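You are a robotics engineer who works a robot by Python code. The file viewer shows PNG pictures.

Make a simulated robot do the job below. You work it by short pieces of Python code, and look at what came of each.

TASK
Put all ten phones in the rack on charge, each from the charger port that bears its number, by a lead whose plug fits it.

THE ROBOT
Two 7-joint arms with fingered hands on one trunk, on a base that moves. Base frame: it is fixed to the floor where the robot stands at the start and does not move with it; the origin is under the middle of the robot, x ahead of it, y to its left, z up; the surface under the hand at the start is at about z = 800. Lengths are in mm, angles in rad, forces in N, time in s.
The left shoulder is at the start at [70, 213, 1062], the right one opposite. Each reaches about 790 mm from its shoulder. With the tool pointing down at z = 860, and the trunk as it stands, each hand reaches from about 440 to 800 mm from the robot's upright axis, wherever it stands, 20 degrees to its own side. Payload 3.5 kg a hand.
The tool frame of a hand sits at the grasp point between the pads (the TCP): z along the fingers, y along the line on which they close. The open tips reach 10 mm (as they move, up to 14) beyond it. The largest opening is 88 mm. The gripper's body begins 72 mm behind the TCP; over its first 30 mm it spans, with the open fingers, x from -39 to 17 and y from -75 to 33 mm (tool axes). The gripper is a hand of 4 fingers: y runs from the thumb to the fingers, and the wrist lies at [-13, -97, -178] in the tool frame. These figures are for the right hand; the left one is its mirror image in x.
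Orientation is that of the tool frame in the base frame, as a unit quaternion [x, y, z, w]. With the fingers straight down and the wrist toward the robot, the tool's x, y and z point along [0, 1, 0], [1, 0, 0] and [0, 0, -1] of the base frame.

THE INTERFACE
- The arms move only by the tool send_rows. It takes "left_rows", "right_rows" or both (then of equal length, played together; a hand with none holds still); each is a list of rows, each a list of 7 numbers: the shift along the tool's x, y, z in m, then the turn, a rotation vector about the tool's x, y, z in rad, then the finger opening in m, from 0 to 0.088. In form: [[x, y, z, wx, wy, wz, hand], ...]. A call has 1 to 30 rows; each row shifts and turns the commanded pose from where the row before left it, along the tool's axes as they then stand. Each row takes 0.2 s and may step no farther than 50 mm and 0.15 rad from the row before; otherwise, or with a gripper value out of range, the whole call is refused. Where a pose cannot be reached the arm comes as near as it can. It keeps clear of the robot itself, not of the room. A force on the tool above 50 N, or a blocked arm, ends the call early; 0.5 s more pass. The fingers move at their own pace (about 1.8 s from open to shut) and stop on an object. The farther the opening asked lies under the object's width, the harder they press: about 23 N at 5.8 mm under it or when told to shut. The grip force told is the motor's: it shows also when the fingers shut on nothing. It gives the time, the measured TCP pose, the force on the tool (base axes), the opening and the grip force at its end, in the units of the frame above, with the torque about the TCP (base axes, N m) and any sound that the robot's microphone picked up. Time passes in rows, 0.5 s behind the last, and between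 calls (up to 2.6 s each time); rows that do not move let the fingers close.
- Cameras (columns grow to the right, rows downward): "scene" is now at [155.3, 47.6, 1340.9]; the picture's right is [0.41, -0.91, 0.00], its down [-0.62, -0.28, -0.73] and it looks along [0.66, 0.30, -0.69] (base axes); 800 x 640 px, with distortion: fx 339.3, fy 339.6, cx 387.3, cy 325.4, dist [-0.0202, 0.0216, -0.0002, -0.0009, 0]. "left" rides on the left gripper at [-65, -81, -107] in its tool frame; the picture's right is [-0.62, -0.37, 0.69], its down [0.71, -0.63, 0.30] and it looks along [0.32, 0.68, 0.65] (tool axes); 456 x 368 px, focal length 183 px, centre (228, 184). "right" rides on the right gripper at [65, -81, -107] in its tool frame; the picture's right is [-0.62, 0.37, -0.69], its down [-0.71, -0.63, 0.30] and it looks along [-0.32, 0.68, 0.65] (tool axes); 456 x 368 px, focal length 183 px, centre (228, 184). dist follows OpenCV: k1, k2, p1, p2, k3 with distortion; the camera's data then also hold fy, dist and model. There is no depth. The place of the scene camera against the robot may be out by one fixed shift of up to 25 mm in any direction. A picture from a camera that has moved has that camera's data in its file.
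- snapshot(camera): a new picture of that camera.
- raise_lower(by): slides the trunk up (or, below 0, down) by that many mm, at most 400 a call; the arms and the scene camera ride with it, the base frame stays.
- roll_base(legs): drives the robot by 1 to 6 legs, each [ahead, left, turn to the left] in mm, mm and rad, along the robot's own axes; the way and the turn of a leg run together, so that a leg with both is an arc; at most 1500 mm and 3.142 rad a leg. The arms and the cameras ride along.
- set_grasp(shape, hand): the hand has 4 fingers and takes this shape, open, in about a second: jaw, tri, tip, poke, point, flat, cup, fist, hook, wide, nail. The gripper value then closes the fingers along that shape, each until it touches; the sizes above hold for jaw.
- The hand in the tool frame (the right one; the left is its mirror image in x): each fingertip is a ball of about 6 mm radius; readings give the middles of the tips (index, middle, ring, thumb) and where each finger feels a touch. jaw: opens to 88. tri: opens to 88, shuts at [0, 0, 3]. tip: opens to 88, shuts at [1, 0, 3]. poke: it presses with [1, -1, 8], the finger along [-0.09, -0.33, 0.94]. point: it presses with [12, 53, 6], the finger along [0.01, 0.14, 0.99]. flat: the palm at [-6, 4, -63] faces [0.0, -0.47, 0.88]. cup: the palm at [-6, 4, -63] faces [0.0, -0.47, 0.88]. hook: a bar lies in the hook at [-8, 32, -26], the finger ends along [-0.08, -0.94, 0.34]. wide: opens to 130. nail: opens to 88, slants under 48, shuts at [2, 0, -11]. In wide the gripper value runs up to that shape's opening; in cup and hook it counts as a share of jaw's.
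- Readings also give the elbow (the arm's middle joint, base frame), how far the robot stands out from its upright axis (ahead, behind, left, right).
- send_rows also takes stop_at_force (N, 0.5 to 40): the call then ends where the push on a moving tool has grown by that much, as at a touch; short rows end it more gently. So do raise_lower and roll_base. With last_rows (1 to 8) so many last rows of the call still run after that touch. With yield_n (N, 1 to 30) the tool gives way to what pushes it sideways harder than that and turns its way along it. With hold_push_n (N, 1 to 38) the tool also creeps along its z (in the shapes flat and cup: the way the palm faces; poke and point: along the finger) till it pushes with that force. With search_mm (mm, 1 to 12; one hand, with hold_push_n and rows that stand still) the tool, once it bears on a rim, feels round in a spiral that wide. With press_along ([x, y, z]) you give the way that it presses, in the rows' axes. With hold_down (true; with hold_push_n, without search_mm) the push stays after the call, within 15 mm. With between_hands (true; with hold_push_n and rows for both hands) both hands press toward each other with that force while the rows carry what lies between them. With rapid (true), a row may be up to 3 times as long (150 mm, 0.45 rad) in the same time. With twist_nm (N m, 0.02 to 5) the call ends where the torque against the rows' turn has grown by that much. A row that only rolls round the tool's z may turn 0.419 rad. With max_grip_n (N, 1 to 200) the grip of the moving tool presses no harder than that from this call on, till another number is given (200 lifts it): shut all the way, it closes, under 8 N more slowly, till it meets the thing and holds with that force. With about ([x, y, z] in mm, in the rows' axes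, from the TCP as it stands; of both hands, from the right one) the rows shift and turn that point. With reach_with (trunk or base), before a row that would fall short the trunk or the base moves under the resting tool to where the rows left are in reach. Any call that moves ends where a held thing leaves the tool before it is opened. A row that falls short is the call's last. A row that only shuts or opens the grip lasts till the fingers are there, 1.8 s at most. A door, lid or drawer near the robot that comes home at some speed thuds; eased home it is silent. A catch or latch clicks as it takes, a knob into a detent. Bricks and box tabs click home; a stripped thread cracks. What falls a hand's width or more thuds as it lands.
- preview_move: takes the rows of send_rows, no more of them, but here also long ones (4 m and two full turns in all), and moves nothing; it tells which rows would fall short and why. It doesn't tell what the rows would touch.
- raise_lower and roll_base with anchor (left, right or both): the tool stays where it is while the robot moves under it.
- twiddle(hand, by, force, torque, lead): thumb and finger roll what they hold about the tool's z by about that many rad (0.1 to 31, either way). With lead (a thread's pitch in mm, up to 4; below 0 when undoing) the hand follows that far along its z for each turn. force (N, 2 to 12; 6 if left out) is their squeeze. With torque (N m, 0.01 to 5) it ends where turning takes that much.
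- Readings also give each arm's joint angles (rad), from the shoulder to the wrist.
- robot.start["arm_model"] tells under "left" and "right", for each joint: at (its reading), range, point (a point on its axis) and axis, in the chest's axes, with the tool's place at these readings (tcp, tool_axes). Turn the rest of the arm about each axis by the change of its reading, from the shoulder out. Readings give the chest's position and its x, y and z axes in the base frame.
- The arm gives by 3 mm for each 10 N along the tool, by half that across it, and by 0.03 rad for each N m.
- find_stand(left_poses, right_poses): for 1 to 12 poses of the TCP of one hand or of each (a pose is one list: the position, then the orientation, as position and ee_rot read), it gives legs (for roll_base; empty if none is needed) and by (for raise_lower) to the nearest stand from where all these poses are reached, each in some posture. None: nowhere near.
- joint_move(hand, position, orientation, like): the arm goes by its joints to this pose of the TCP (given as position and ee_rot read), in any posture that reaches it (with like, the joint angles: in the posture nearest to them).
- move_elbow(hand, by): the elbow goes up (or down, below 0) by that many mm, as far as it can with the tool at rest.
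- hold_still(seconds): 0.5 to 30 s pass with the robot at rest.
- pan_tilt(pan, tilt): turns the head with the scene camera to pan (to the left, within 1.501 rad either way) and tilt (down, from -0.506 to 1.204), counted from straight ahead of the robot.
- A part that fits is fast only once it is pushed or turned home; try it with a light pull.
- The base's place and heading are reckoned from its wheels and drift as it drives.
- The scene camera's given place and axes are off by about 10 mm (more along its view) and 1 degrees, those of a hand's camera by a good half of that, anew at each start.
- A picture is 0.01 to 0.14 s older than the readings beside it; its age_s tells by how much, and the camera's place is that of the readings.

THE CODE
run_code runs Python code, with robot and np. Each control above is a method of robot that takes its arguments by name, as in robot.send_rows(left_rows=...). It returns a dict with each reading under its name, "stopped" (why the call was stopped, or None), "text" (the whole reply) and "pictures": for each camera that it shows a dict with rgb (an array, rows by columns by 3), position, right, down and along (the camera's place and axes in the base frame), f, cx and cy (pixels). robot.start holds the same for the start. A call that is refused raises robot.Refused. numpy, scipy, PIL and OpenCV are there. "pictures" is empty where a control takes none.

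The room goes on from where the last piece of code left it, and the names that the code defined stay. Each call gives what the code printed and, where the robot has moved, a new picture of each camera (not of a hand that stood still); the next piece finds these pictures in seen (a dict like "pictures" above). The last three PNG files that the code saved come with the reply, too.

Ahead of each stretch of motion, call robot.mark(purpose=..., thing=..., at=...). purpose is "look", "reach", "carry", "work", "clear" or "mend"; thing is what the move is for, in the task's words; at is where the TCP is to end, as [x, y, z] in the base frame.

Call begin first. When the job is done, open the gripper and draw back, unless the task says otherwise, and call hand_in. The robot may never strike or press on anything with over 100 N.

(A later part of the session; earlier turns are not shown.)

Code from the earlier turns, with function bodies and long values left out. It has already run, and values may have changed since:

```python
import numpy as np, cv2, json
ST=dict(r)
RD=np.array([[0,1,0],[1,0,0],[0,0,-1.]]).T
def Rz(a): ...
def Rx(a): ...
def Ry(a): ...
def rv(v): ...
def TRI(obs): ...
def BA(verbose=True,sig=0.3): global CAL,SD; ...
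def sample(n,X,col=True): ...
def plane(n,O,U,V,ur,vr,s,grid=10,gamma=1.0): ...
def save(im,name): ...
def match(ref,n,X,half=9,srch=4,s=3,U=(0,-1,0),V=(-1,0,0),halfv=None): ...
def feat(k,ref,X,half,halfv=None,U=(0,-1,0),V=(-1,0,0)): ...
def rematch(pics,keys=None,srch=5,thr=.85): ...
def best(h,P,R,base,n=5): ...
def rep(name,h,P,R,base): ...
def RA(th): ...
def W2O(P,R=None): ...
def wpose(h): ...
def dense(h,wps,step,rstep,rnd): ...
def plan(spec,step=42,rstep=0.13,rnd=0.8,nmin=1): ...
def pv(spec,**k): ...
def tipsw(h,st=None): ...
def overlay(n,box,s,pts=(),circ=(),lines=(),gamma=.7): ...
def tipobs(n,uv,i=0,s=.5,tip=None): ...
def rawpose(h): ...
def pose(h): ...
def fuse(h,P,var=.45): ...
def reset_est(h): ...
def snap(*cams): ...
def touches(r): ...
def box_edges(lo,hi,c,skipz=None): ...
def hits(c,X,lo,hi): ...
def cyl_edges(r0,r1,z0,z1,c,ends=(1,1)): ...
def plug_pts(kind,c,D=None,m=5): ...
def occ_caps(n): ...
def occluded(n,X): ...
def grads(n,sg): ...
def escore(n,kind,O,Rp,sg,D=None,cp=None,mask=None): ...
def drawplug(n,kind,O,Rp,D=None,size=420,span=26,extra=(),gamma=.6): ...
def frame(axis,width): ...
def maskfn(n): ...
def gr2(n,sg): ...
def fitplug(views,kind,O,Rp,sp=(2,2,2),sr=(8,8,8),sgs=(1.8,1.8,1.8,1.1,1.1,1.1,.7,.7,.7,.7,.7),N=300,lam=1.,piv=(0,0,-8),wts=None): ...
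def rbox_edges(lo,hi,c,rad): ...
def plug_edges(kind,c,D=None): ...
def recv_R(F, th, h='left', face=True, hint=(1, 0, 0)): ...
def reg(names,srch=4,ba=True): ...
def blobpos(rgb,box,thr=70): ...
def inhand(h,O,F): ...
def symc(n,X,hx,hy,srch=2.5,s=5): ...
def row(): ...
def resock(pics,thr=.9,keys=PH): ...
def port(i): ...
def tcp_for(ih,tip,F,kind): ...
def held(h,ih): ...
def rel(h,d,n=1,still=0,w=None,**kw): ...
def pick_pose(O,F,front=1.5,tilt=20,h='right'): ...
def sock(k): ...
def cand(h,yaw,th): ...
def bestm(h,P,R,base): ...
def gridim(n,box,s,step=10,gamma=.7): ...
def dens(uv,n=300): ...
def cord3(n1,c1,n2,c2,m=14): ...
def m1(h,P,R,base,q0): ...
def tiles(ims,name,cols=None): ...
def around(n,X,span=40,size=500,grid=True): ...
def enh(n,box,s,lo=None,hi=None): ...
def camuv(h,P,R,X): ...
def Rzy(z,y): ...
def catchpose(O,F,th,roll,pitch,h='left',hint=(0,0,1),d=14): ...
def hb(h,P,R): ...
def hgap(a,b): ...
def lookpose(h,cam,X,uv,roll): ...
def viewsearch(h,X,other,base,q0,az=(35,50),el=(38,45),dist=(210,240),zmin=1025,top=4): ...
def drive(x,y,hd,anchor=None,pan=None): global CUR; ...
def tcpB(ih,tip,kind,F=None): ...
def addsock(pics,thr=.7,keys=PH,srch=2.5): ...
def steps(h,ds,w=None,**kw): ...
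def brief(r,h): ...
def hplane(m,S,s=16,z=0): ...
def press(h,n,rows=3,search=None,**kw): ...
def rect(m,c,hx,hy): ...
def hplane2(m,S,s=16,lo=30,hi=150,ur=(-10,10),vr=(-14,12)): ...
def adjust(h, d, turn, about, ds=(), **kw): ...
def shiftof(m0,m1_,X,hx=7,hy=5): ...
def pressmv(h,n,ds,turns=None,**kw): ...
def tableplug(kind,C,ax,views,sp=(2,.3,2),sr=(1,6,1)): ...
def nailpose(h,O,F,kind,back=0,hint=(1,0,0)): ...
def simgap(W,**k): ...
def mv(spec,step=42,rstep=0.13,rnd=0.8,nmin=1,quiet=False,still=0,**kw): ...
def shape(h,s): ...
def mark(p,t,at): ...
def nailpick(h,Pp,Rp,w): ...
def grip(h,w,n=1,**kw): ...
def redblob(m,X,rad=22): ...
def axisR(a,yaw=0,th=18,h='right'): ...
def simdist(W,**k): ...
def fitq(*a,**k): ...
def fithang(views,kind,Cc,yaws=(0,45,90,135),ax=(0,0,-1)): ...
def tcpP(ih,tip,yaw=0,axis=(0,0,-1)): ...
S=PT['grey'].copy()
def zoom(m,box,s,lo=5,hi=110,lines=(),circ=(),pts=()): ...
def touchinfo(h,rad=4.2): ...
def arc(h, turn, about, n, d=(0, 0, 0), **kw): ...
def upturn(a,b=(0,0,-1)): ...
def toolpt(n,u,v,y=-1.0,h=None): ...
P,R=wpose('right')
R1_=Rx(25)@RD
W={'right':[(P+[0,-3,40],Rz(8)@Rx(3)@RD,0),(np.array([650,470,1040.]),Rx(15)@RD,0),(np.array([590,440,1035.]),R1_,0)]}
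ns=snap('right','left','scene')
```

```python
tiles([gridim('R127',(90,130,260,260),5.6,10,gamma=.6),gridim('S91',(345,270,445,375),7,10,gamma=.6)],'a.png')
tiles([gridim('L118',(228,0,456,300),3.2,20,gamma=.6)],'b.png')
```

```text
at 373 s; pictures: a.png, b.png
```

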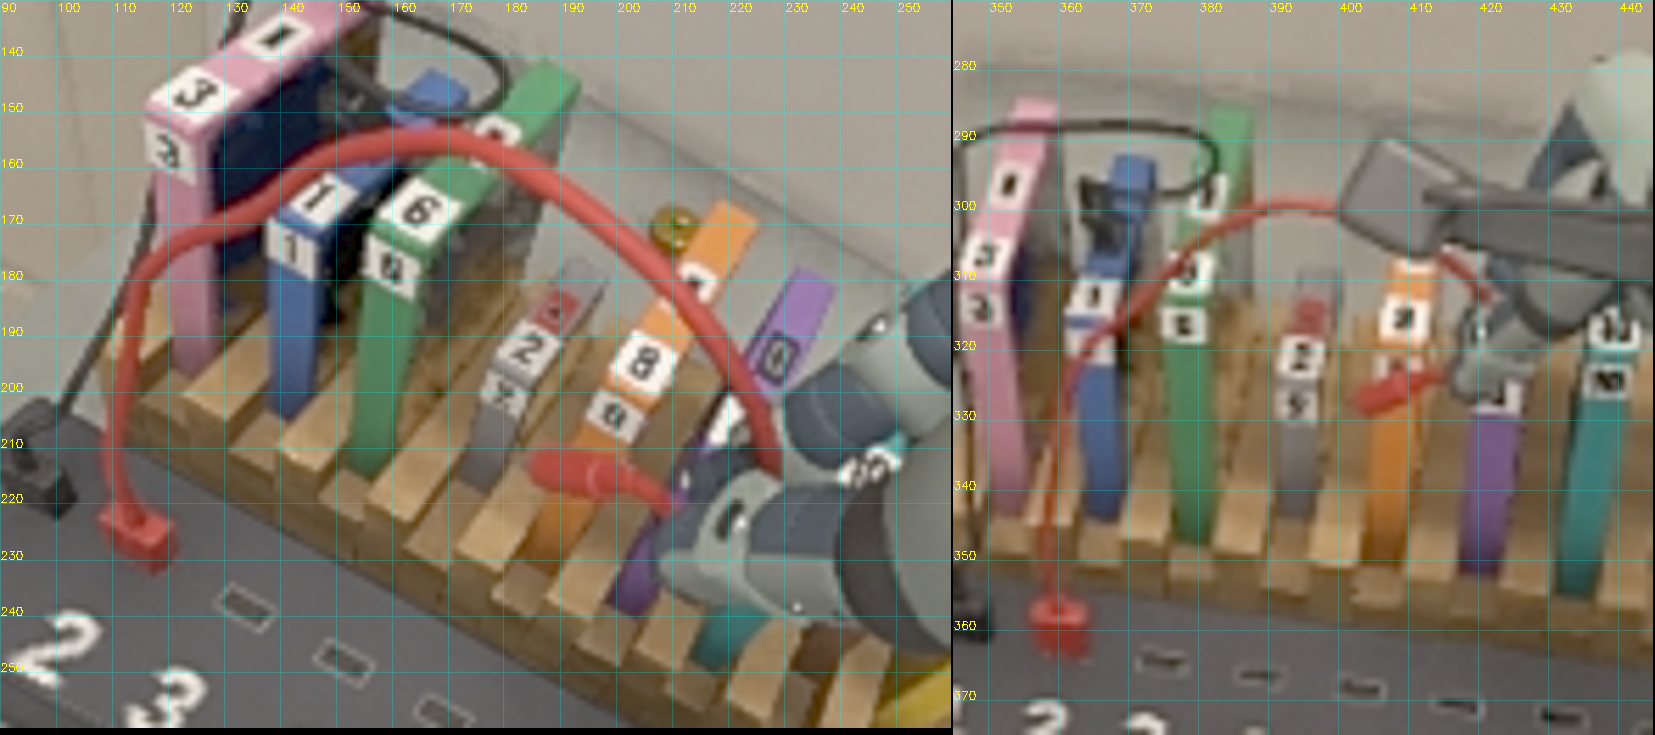

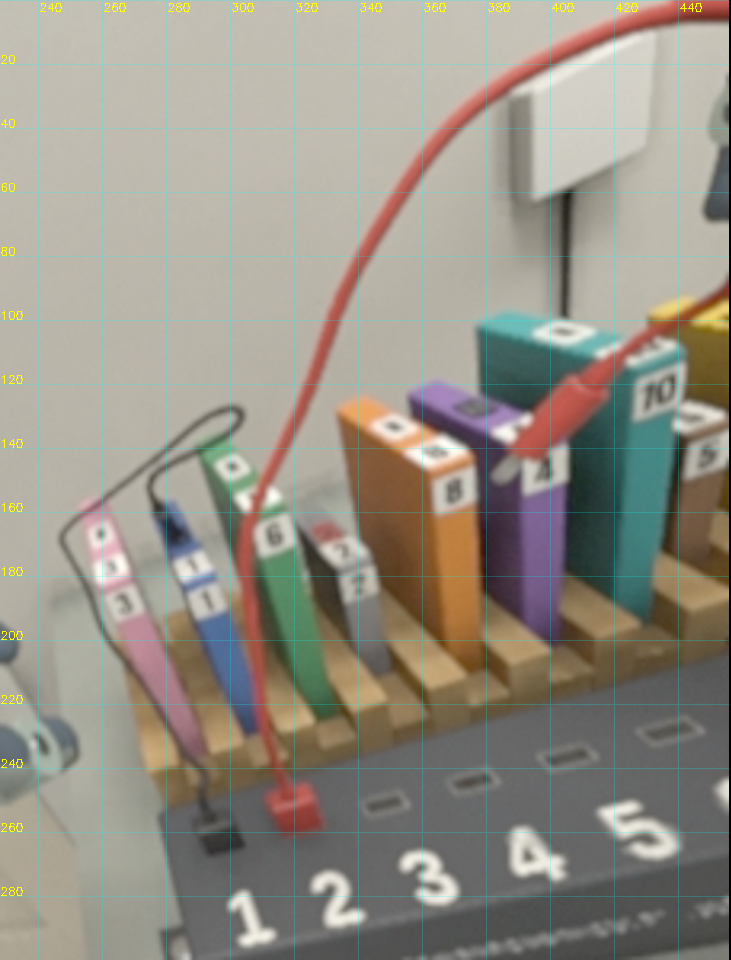

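```python
Cr=cord3('L118',[(317,246),(308,215),(305,185),(307,158),(322,125),(338,86),(360,49),(390,26),(425,10),(452,3)],'R127',[(114,222),(110,208),(113,190),(116,178),(131,169),(147,159),(167,155),(187,161),(205,175),(217,191)],m=14)
print(Cr.round(0))
Cr2=cord3('S91',[(360,355),(359.5,340),(361,330),(364,320),(372,312),(380,304),(390,300),(400,300)],'L118',[(317,246),(308,215),(305,185),(307,158),(322,125),(338,86),(360,49),(390,26),(425,10)],m=10)
print(Cr2.round(0))
c0=TRI({'L118':(402,131),'R127':(192,214.5),'S91':(408,326.5)});print(c0)
O,F,sc=fitq(['R127','L118','S91'],'P',c0+10*np.array([0,.75,-.66]),frame([0,.75,-.66],[1,0,0]),sp=(2,2,2),sr=(10,10,1)); print(O,F[:,2],sc)
tiles([drawplug(n,'P',O,F,size=380) for n in ['R127','L118','S91']],'a.png')
```

```text
[[ 594.  556.  887.    0.    0.]
 [ 593.  555.  930.    0.   43.]
 [ 596.  551.  961.    0.   74.]
 [ 596.  545.  989.    0.  103.]
 [ 602.  535. 1007.    0.  124.]
 [ 598.  524. 1024.    0.  145.]
 [ 595.  516. 1039.    0.  162.]
 [ 595.  508. 1051.    0.  177.]
 [ 595.  499. 1060.    0.  189.]
 [ 595.  490. 1067.    0.  200.]
 [ 596.  479. 1069.    0.  212.]
 [ 595.  469. 1069.    0.  222.]
 [ 592.  460. 1068.    0.  231.]
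 [ 589.  452. 1066.    0.  240.]]
[[ 600.  556.  882.    0.    0.]
 [ 600.  555.  914.    0.   32.]
 [ 603.  552.  939.    0.   58.]
 [ 603.  548.  967.    0.   86.]
 [ 603.  541.  994.    0.  113.]
 [ 552.  514. 1075.    0.  213.]
 [ 575.  509. 1065.    0.  239.]
 [ 597.  503. 1056.    0.  264.]
 [ 594.  488. 1068.    0.  284.]
 [ 595.  474. 1069.    0.  298.]]
[608.28 461.23 988.26]
[610.27 467.75 980.39] [ 0.14  0.65 -0.75] 149.0
at 373 s; pictures: a.png
```

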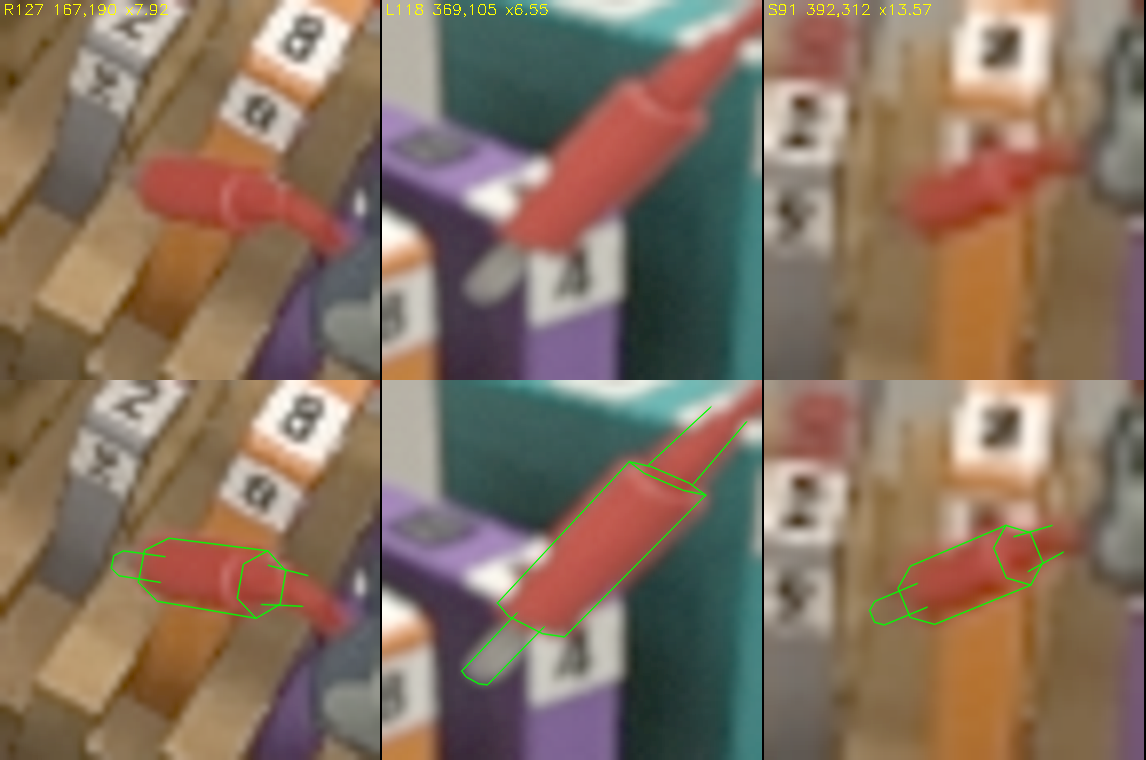

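```python
G=np.array([595,508,1051.]);tg=np.array([0,-0.62,0.78]);Rl=Rzy([0,-0.78,-0.62],[1,0,0]);print(Rl.round(2))
Pl=G-Rl@np.array([2,0,0.])
W={'left':[(Pl-Rl[:,2]*45,Rl,40),(Pl,Rl,26)]}
pv(W,step=30);simgap(W,step=30);print(camuv('left',Pl,Rl,O))
mark('mend','red lead cord',Pl)
shape('left','jaw')
r=mv(W,step=30)
ns=snap('right','left')
```

```text
[[ 0.    1.    0.  ]
 [ 0.62  0.   -0.78]
 [-0.78  0.   -0.62]]
8 rows: ['every row is in reach']
gaps [85, 78, 75, 76, 81, 79, 61, 48]
(array([254., 238., 216.]), array([ 514.,  550., 1169.]))
left [ 599.6  506.3 1053.8] F [-0.4, -0.5, -0.4] w 29.7 g 5.3 t 376.6  []
   err [ 4.6 -0.5  1.2] [-0.   0.3 -0.2] q [2.1, 0.8, 0.7, 2.0, -0.1, 0.0, -0.2]
snap ['R128', 'L119']
at 377 s; pictures: scene, left
```

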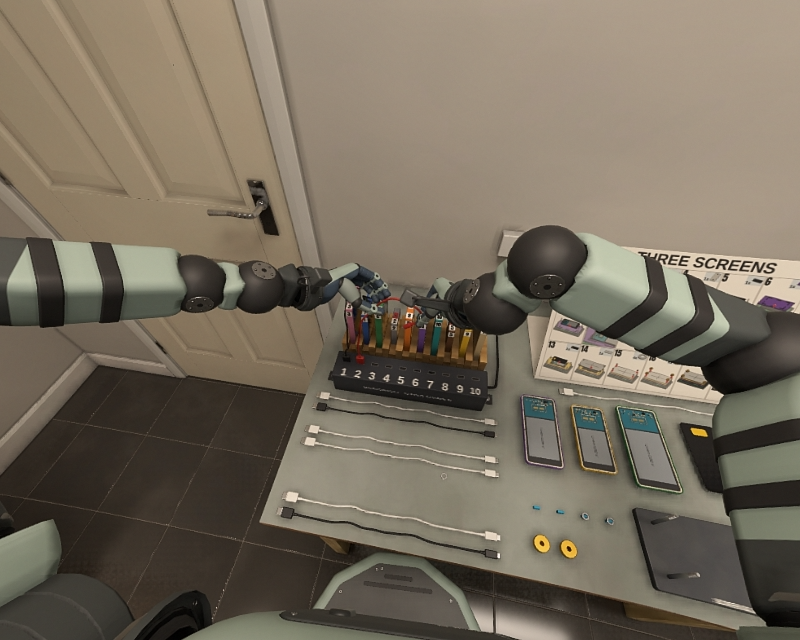

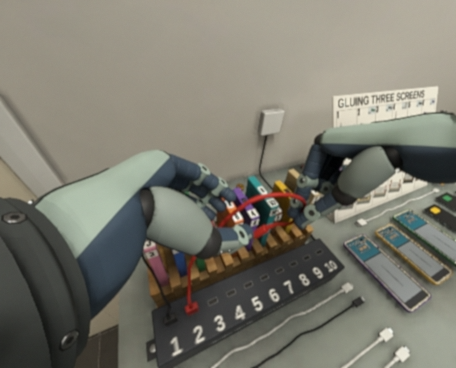

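```python
T=tipsw('left');print(T.round(0))
tiles([overlay('R128',(60,80,260,260),4.5,circ=[(x,5) for x in T],pts=Cr[:,:3]),overlay('L119',(170,150,340,290),5.5,circ=[(x,5) for x in T],pts=Cr[:,:3])],'a.png')
P,R=wpose('left');print([(R.T@(c[:3]-P)).round(0).tolist() for c in Cr[4:10]])
```

```text
[[ 618.  500. 1056.]
 [ 620.  509. 1046.]
 [ 619.  520. 1035.]
 [ 579.  504. 1052.]]
[[54.0, 4.0, 6.0], [34.0, -0.0, 4.0], [17.0, -3.0, 2.0], [3.0, -3.0, 0.0], [-10.0, -3.0, 1.0], [-20.0, -3.0, 5.0]]
at 377 s; pictures: a.png
```

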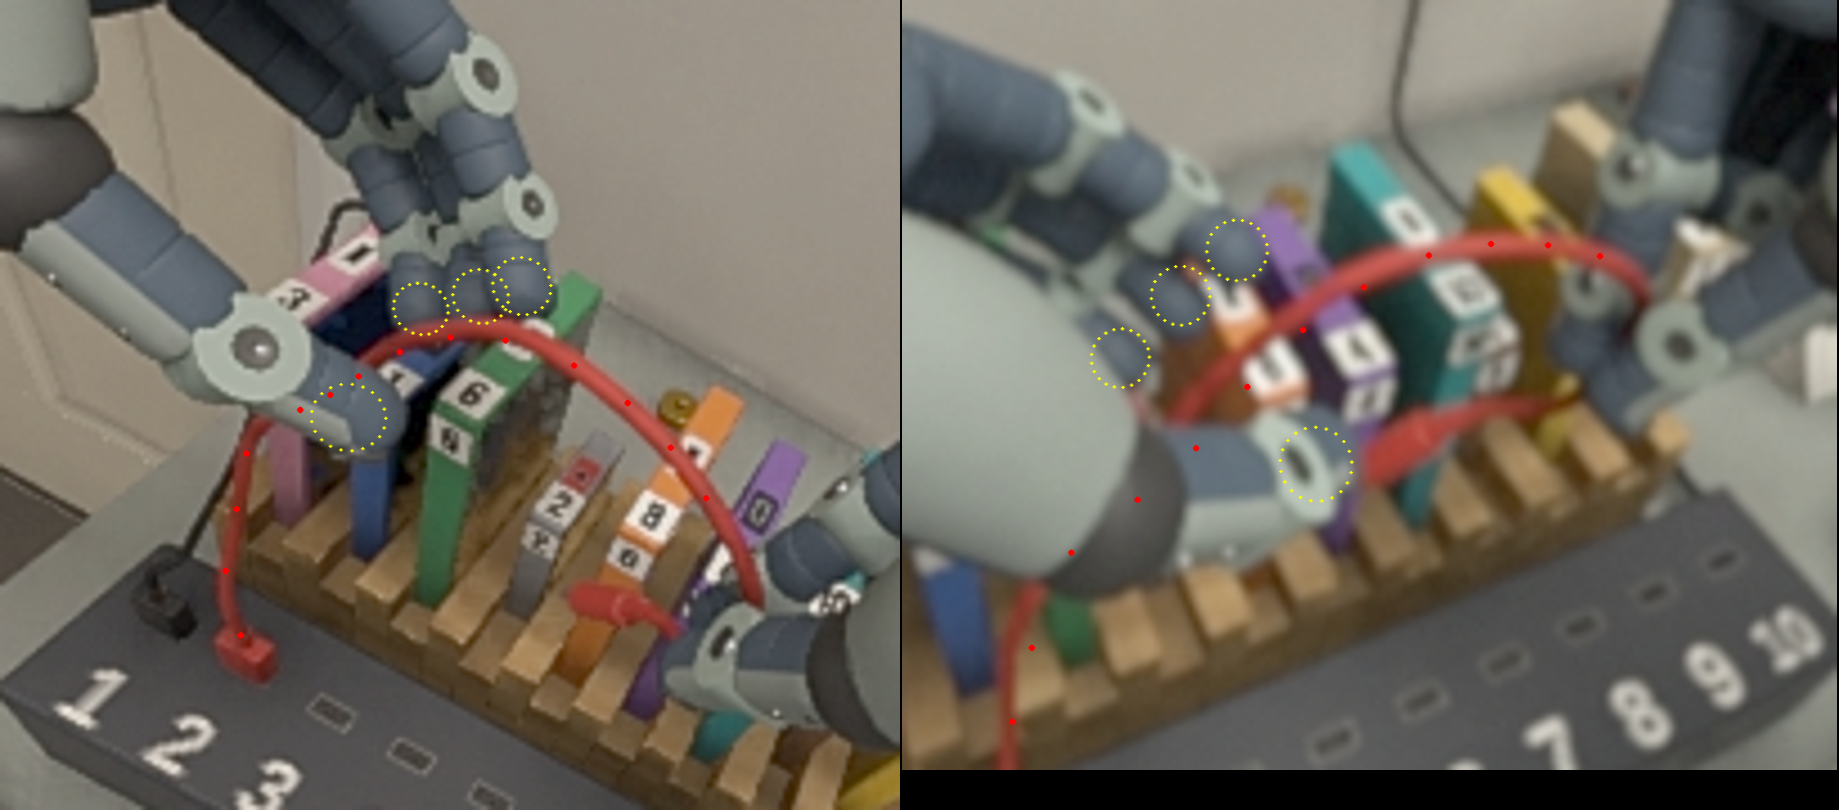

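```python
r=grip('left',0,1,max_grip_n=8)
P,R=wpose('right')
r=grip('right',28,1)
ns=snap('right','left','scene')
tiles([gridim(ns[0],(130,140,290,280),5,10,gamma=.6),gridim(ns[1],(190,150,350,290),5,10,gamma=.6)],'a.png')
```

```text
left [ 598.1  506.4 1053.7] F [-0.2, -0.1, 0.2] w 0.1 g 7.6 t 378.8  ['left_mean force: [-0.04, 0.12, -0.04]']
   tips [[-4.8, 0.5, 2.6], [8.7, 0.8, 4.4], [23.9, -0.9, 0.2], [0.1, -6.9, 2.8]]
right [ 590.   437.1 1035.7] F [0.0, -0.4, 0.6] w 30.2 g 0.0 t 380.0  ['right_mean force: [-0.04, 0.18, -0.08]']
   tips [[0.0, 21.3, 2.9], [-7.6, -2.6, -40.1], [-20.8, -6.1, -45.6], [-0.5, -21.4, 2.3]]
snap ['R129', 'L120', 'S92']
at 381 s; pictures: scene, right, left, a.png
```

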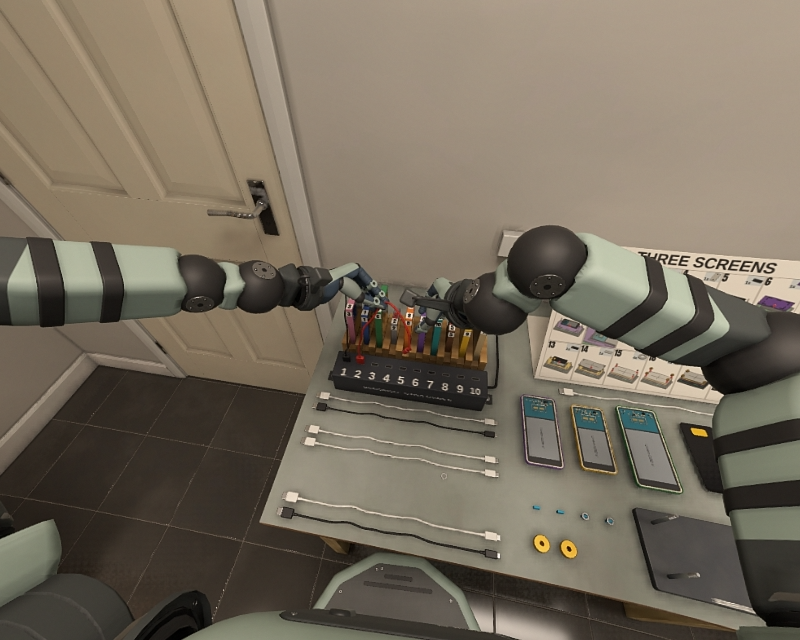

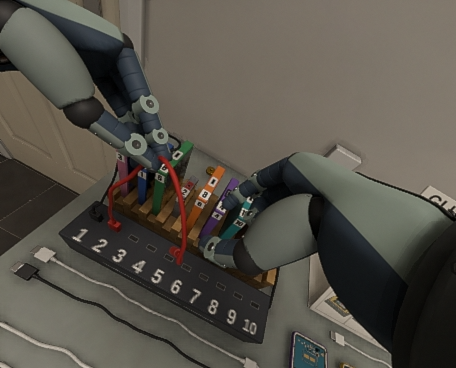

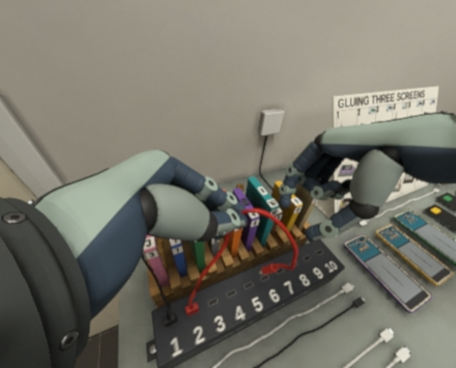

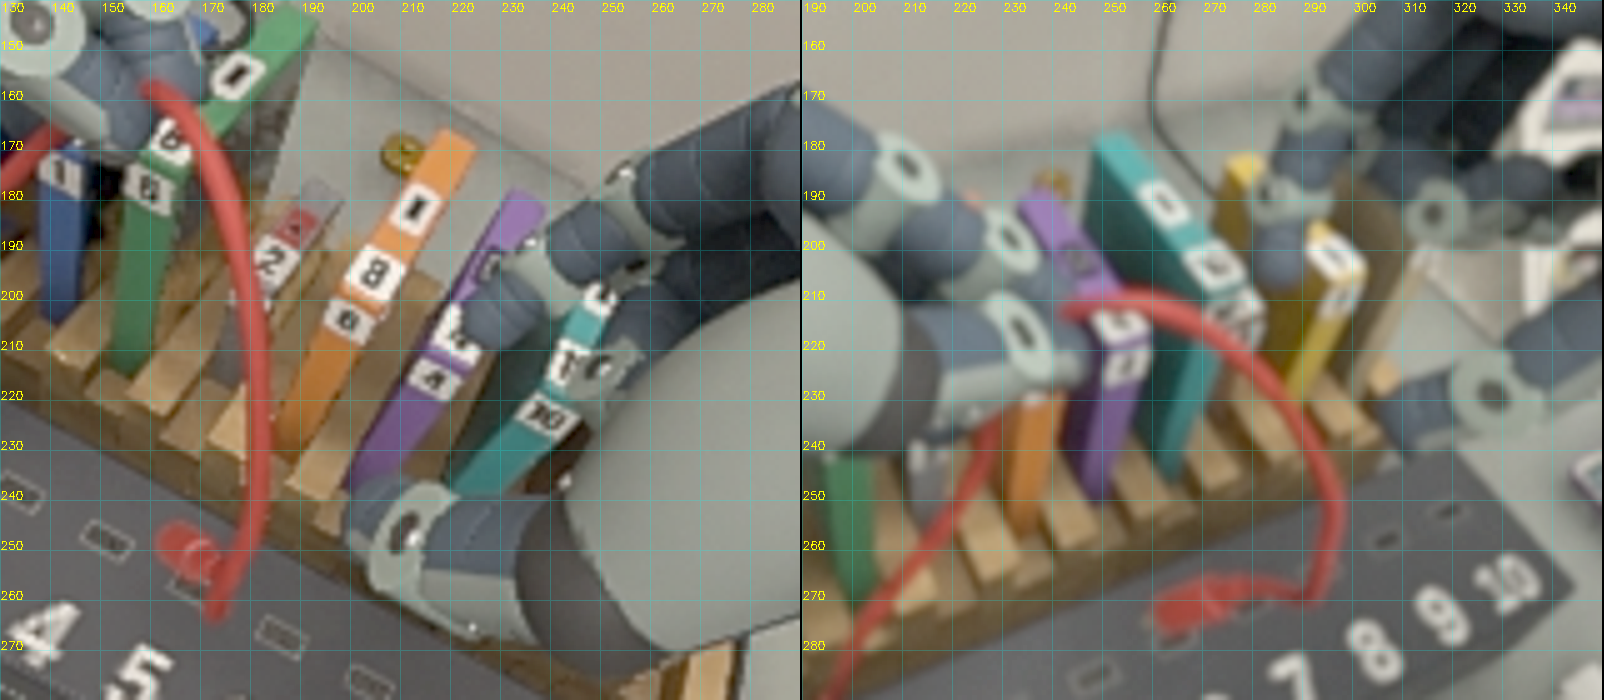

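```python
c0=TRI({'L120':(268,271.5),'R129':(166.5,250)});kk=TRI({'L120':(292,270),'R129':(173,263)});print(c0,kk)
a0=(c0-kk)/np.linalg.norm(c0-kk)
O,F,sc=fitq(['R129','L120','S92'],'P',c0+10*a0,frame(a0,[1,0,0]),sp=(2,2,2),sr=(12,12,1)); print(O,F[:,2],sc)
Cr=cord3('L120',[(244,212),(255,209.5),(270,214),(284,226),(294,243),(296,256),(292,270)],'R129',[(160,158),(169,168),(177,186),(181,210),(182,232),(180,248),(173,263)],m=9);print(Cr.round(0))
tiles([drawplug(n,'P',O,F,size=380) for n in ['R129','L120','S92']],'a.png')
```

```text
[573.47 466.17 963.33] [558.65 453.22 989.7 ]
[577.04 469.26 955.99] [ 0.32  0.25 -0.91] 56.6
[[ 595.  498. 1058.    0.    0.]
 [ 587.  494. 1068.    0.   14.]
 [ 586.  483. 1062.    0.   26.]
 [ 581.  475. 1056.    0.   38.]
 [ 576.  468. 1048.    0.   49.]
 [ 571.  462. 1037.    0.   63.]
 [ 566.  456. 1024.    0.   78.]
 [ 562.  453. 1008.    0.   94.]
 [ 559.  453.  990.    0.  113.]]
at 381 s; pictures: a.png
```

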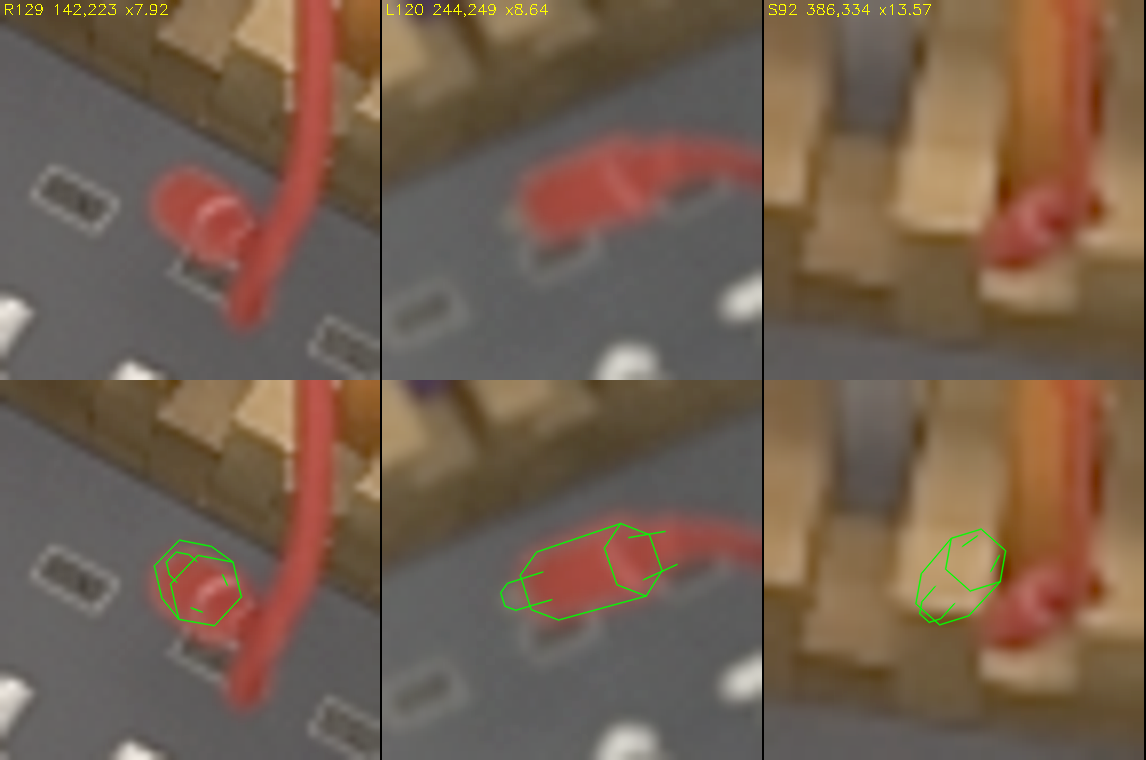

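```python
ns=snap('right','left','scene')
tiles([gridim(ns[0],(130,140,230,280),5,10,gamma=.6),gridim(ns[1],(220,180,320,320),5,10,gamma=.6),gridim(ns[2],(370,290,440,370),8.7,10,gamma=.6)],'a.png')
```

```text
snap ['R130', 'L121', 'S93']
at 381 s; pictures: a.png
```

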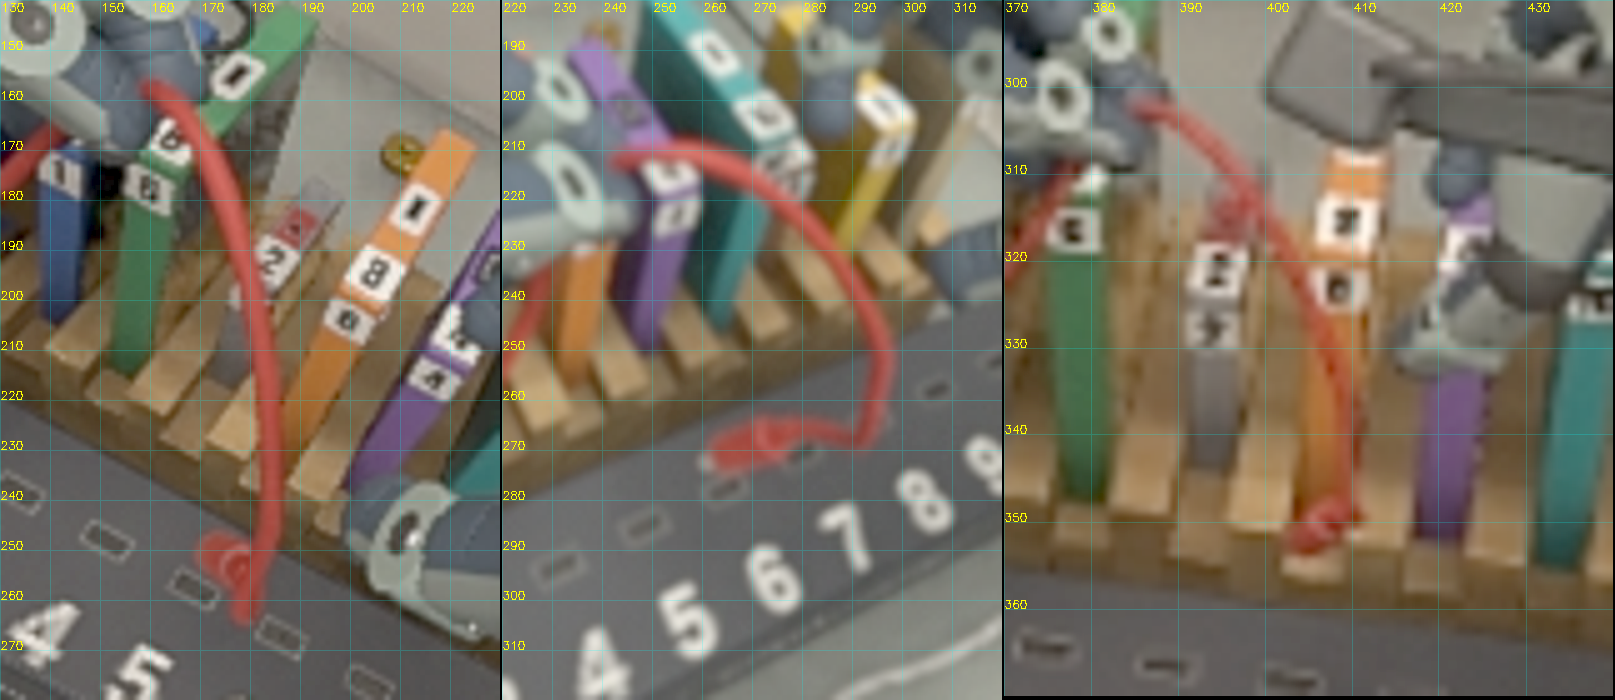

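```python
c0=TRI({'L121':(269,269),'R130':(175,251.5),'S93':(406.5,351)});kk=TRI({'L121':(292,268),'R130':(179,263),'S93':(411.5,350)});print(c0,kk)
a0=(c0-kk)/np.linalg.norm(c0-kk)
O,F,sc=fitq(ns,'P',c0+10*a0,frame(a0,[1,0,0]),sp=(2,2,2),sr=(12,12,1)); print(O,F[:,2],sc)
tiles([drawplug(n,'P',O,F,size=380) for n in ns],'a.png')
```

```text
[580.32 457.56 950.15] [563.18 447.12 980.8 ]
[582.8  461.27 941.84] [ 0.31  0.39 -0.87] 66.8
at 381 s; pictures: a.png
```

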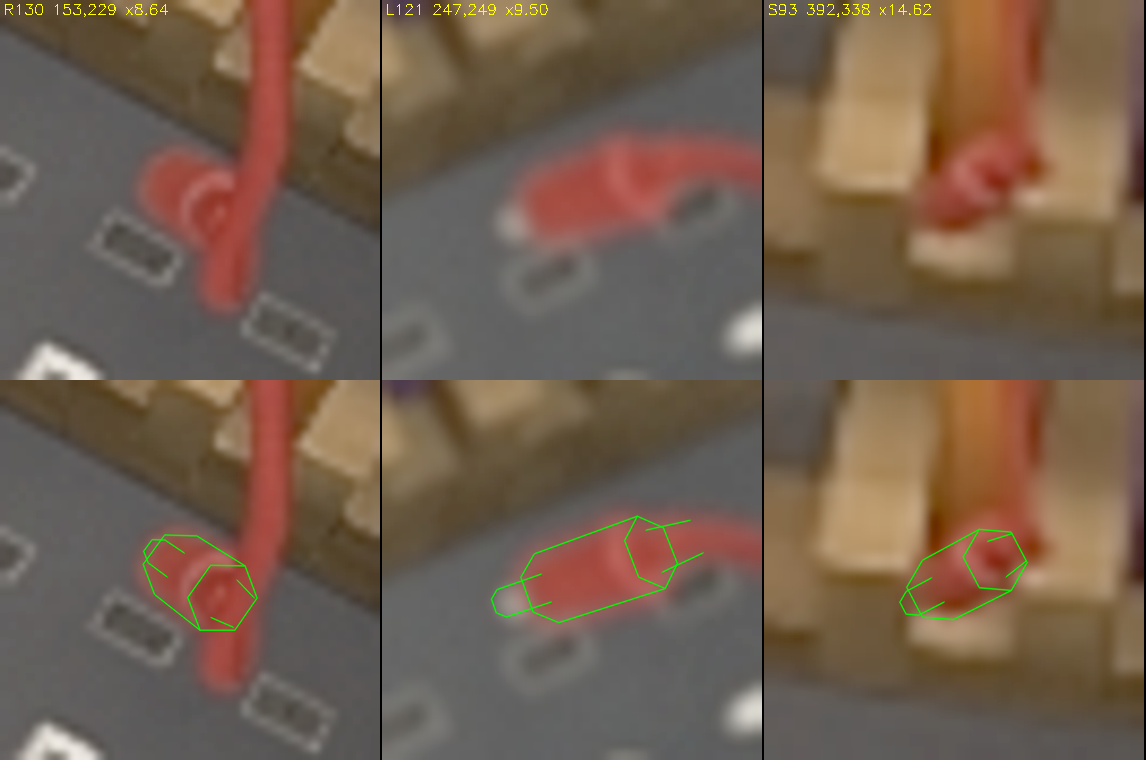

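```python
def barrelcatch(O,F,th=9,d=16,c=(0,-0.6,3.0),hint=(1,0,0)):
    R0=Rzy(F[:,2],hint);R=R0@Ry(th);return O-d*F[:,2]-R@np.array(c),R
Pg,Rg=barrelcatch(O,F);print(Pg,Rg.round(2),Rg.T@F[:,2],Rg.T@(kk-Pg))
P,R=wpose('right')
W={'right':[(P+[-8,-14,-15],Rg,28),(Pg+Rg@[-26,0,-8],Rg,28),(Pg+Rg@[-10,0,0],Rg,26)]}
pv(W,step=20);simgap(W,step=20)
mark('mend','red lead barrel plug',Pg)
r=mv(W,step=20,still=2)
ns=snap('right','left')
O,F,sc=fitq(ns,'P',O,F,sp=(3,3,3),sr=(8,8,1)); print(O,F[:,2],sc);ih=inhand('right',O,F)
tiles([drawplug(n,'P',O,F,size=420) for n in ns],'a.png')
```

```text
[577.55 453.38 958.29] [[-0.05  0.95  0.3 ]
 [ 0.84 -0.13  0.53]
 [ 0.54  0.28 -0.79]] [-0.16 -0.    0.99] [  7.59  -6.6  -25.52]
9 rows: ['every row is in reach']
gaps [52, 58, 64, 71, 75, 80, 86, 86, 78]
right [578.3 444.9 952.6] F [0.4, -0.6, 0.6] w 27.5 g 0.0 t 383.5  ['right_mean force: [0.33, -0.16, -0.07]']
   err [ 0.7 -0.2 -0.6] [-0.2 -0.3  0.2] q [1.5, 0.5, 1.2, 2.1, 0.3, 1.2, -0.4]
snap ['R131', 'L122']
[584.12 463.61 939.58] [ 0.31  0.34 -0.89] 61.8
in hand right [ 8.42 -0.69 21.79] axis [-0.21 -0.01  0.98] width [0.03 1.   0.01]
at 383 s; pictures: scene, right, a.png
```

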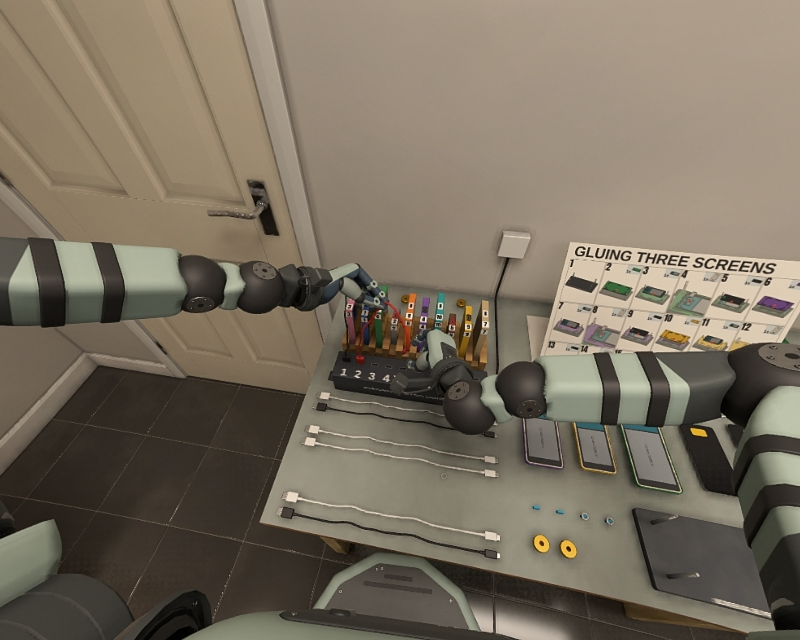

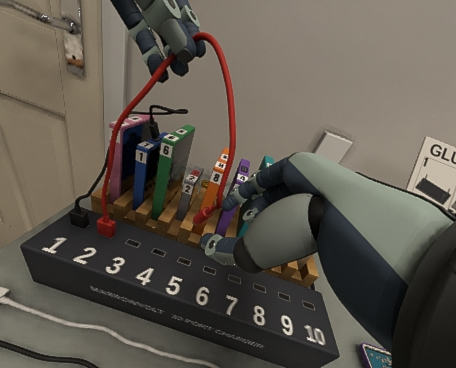

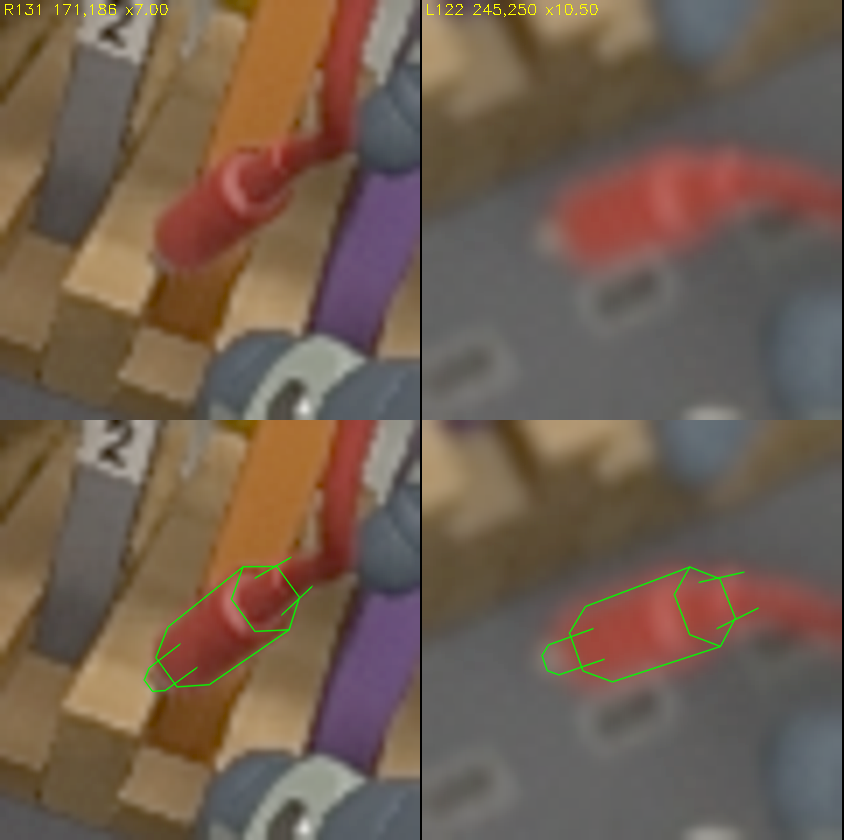

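```python
O=O+1.2*F[:,2]
Pg,Rg2=barrelcatch(O,F,th=10.5);P,R=wpose('right');print(R.T@(Pg-P))
r=mv({'right':[(Pg,Rg2,20)]},step=6,still=2)
ns=snap('right','left')
O,F,sc=fitq(ns,'P',O,F,sp=(1.5,1.5,1.5),sr=(5,5,1)); print(O,F[:,2],sc);ih=inhand('right',O,F)
print([(ih[0]-d*ih[1][:,2]).round(1).tolist() for d in (14,16,18)],ST['right_fingertips'])
T=tipsw('right')
tiles([drawplug(n,'P',O,F,size=480,extra=[(T[0],5.5),(T[3],5.5)]) for n in ns],'a.png')
```

```text
[11.68  0.01  4.34]
right [579.3 457.4 954.7] F [1.1, 0.7, 0.5] w 22.7 g 0.1 t 385.5  ['right_mean force: [-0.13, 0.22, -0.03]']
   err [ 0.2  1.2 -2.5] [ 0.2  0.2 -0.2] q [1.4, 0.5, 1.4, 2.0, 0.5, 1.2, -0.4]
snap ['R132', 'L123']
[585.29 465.61 938.29] [ 0.32  0.41 -0.86] 45.7
in hand right [-2.    0.   18.91] axis [-0.11  0.01  0.99] width [ 0.02  1.   -0.01]
[[-0.5, -0.2, 5.0], [-0.2, -0.2, 3.0], [-0.0, -0.2, 1.0]] [[0.1, 15.7, 3.7], [-7.6, -2.6, -40.1], [-21.8, -5.6, -46.7], [0.2, -16.1, 2.4]]
at 386 s; pictures: scene, right, a.png
```

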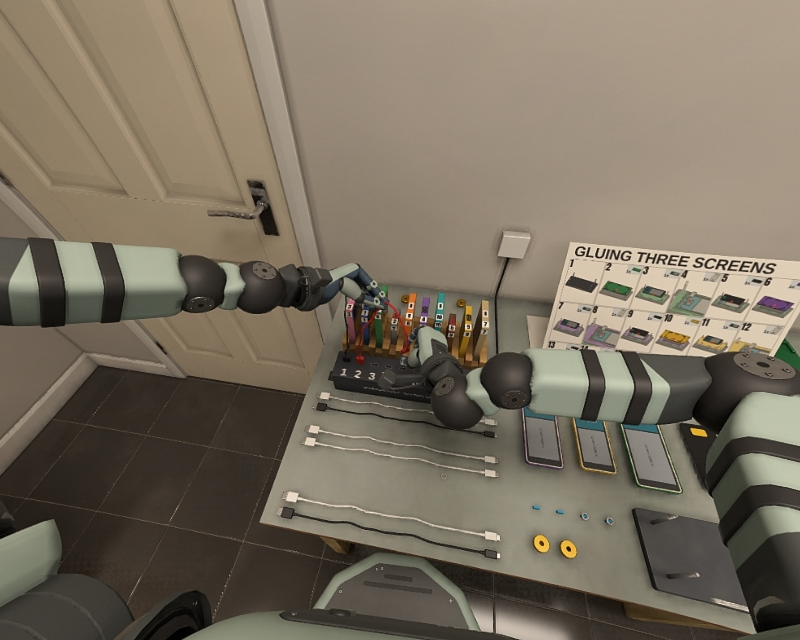

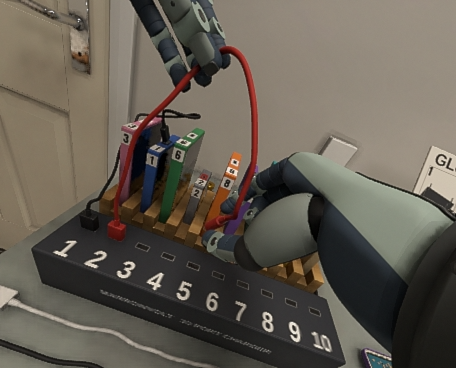

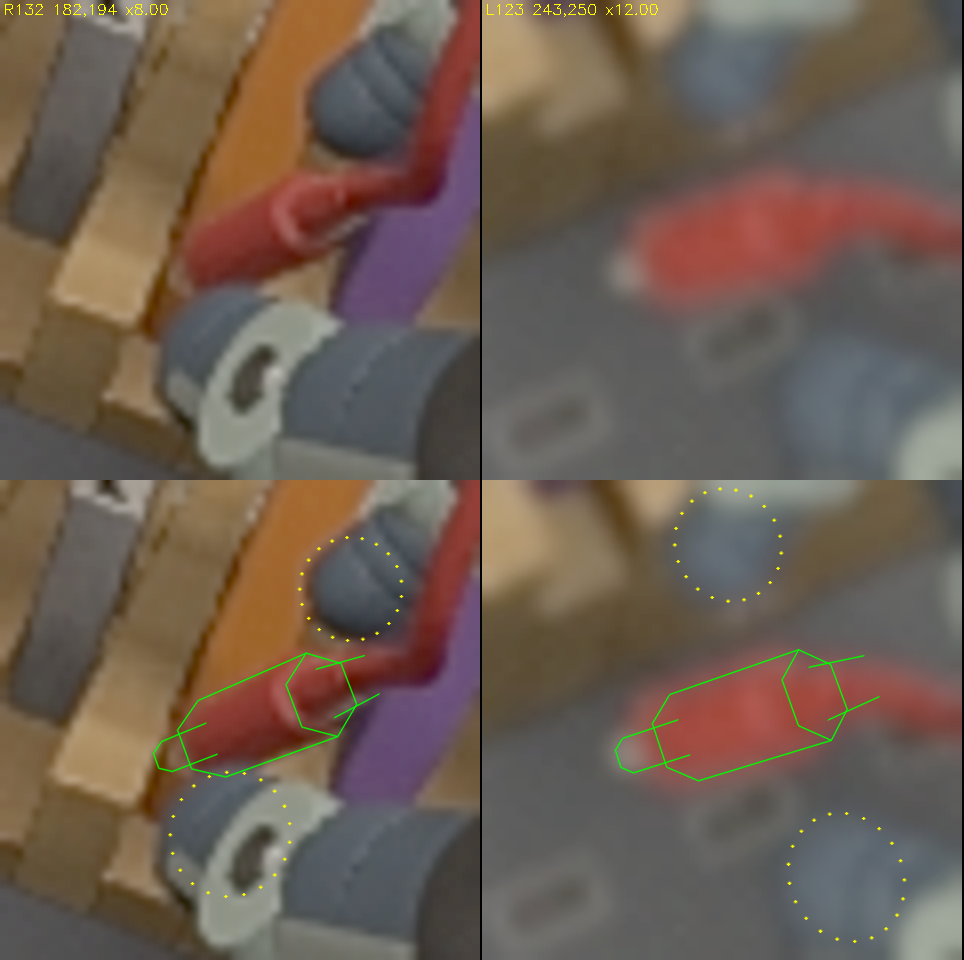

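```python
r=grip('right',6.0,3,max_grip_n=8)
ns=snap('right','left')
O,F,sc=fitq(ns,'P',O,F,sp=(1.5,1.5,1.5),sr=(5,5,1)); print(O,F[:,2],sc);ih=inhand('right',O,F)
print([(ih[0]-d*ih[1][:,2]).round(1).tolist() for d in (14,16,18)])
T=tipsw('right')
tiles([drawplug(n,'P',O,F,size=480,extra=[(T[0],5.5),(T[3],5.5)]) for n in ns],'a.png')
```

```text
right [579.5 457.8 954.6] F [0.0, 0.1, -0.4] w 7.0 g 4.5 t 387.6  ['right_mean force: [0.08, 0.03, 0.13]', 'right_touch: [[0.6, 3.7, 3.1], -, -, [0.4, -5.0, 2.2]]']
   tips [[0.5, 8.0, 2.8], [-7.8, -1.6, -48.8], [-21.4, -5.3, -52.8], [-0.1, -8.9, 0.6]]
snap ['R133', 'L124']
[584.23 466.16 937.28] [ 0.27  0.37 -0.89] 41.9
in hand right [-1.99 -1.36 19.68] axis [-0.16 -0.04  0.99] width [0.02 1.   0.04]
[[0.2, -0.9, 5.9], [0.5, -0.8, 3.9], [0.8, -0.7, 1.9]]
at 388 s; pictures: scene, right, a.png
```

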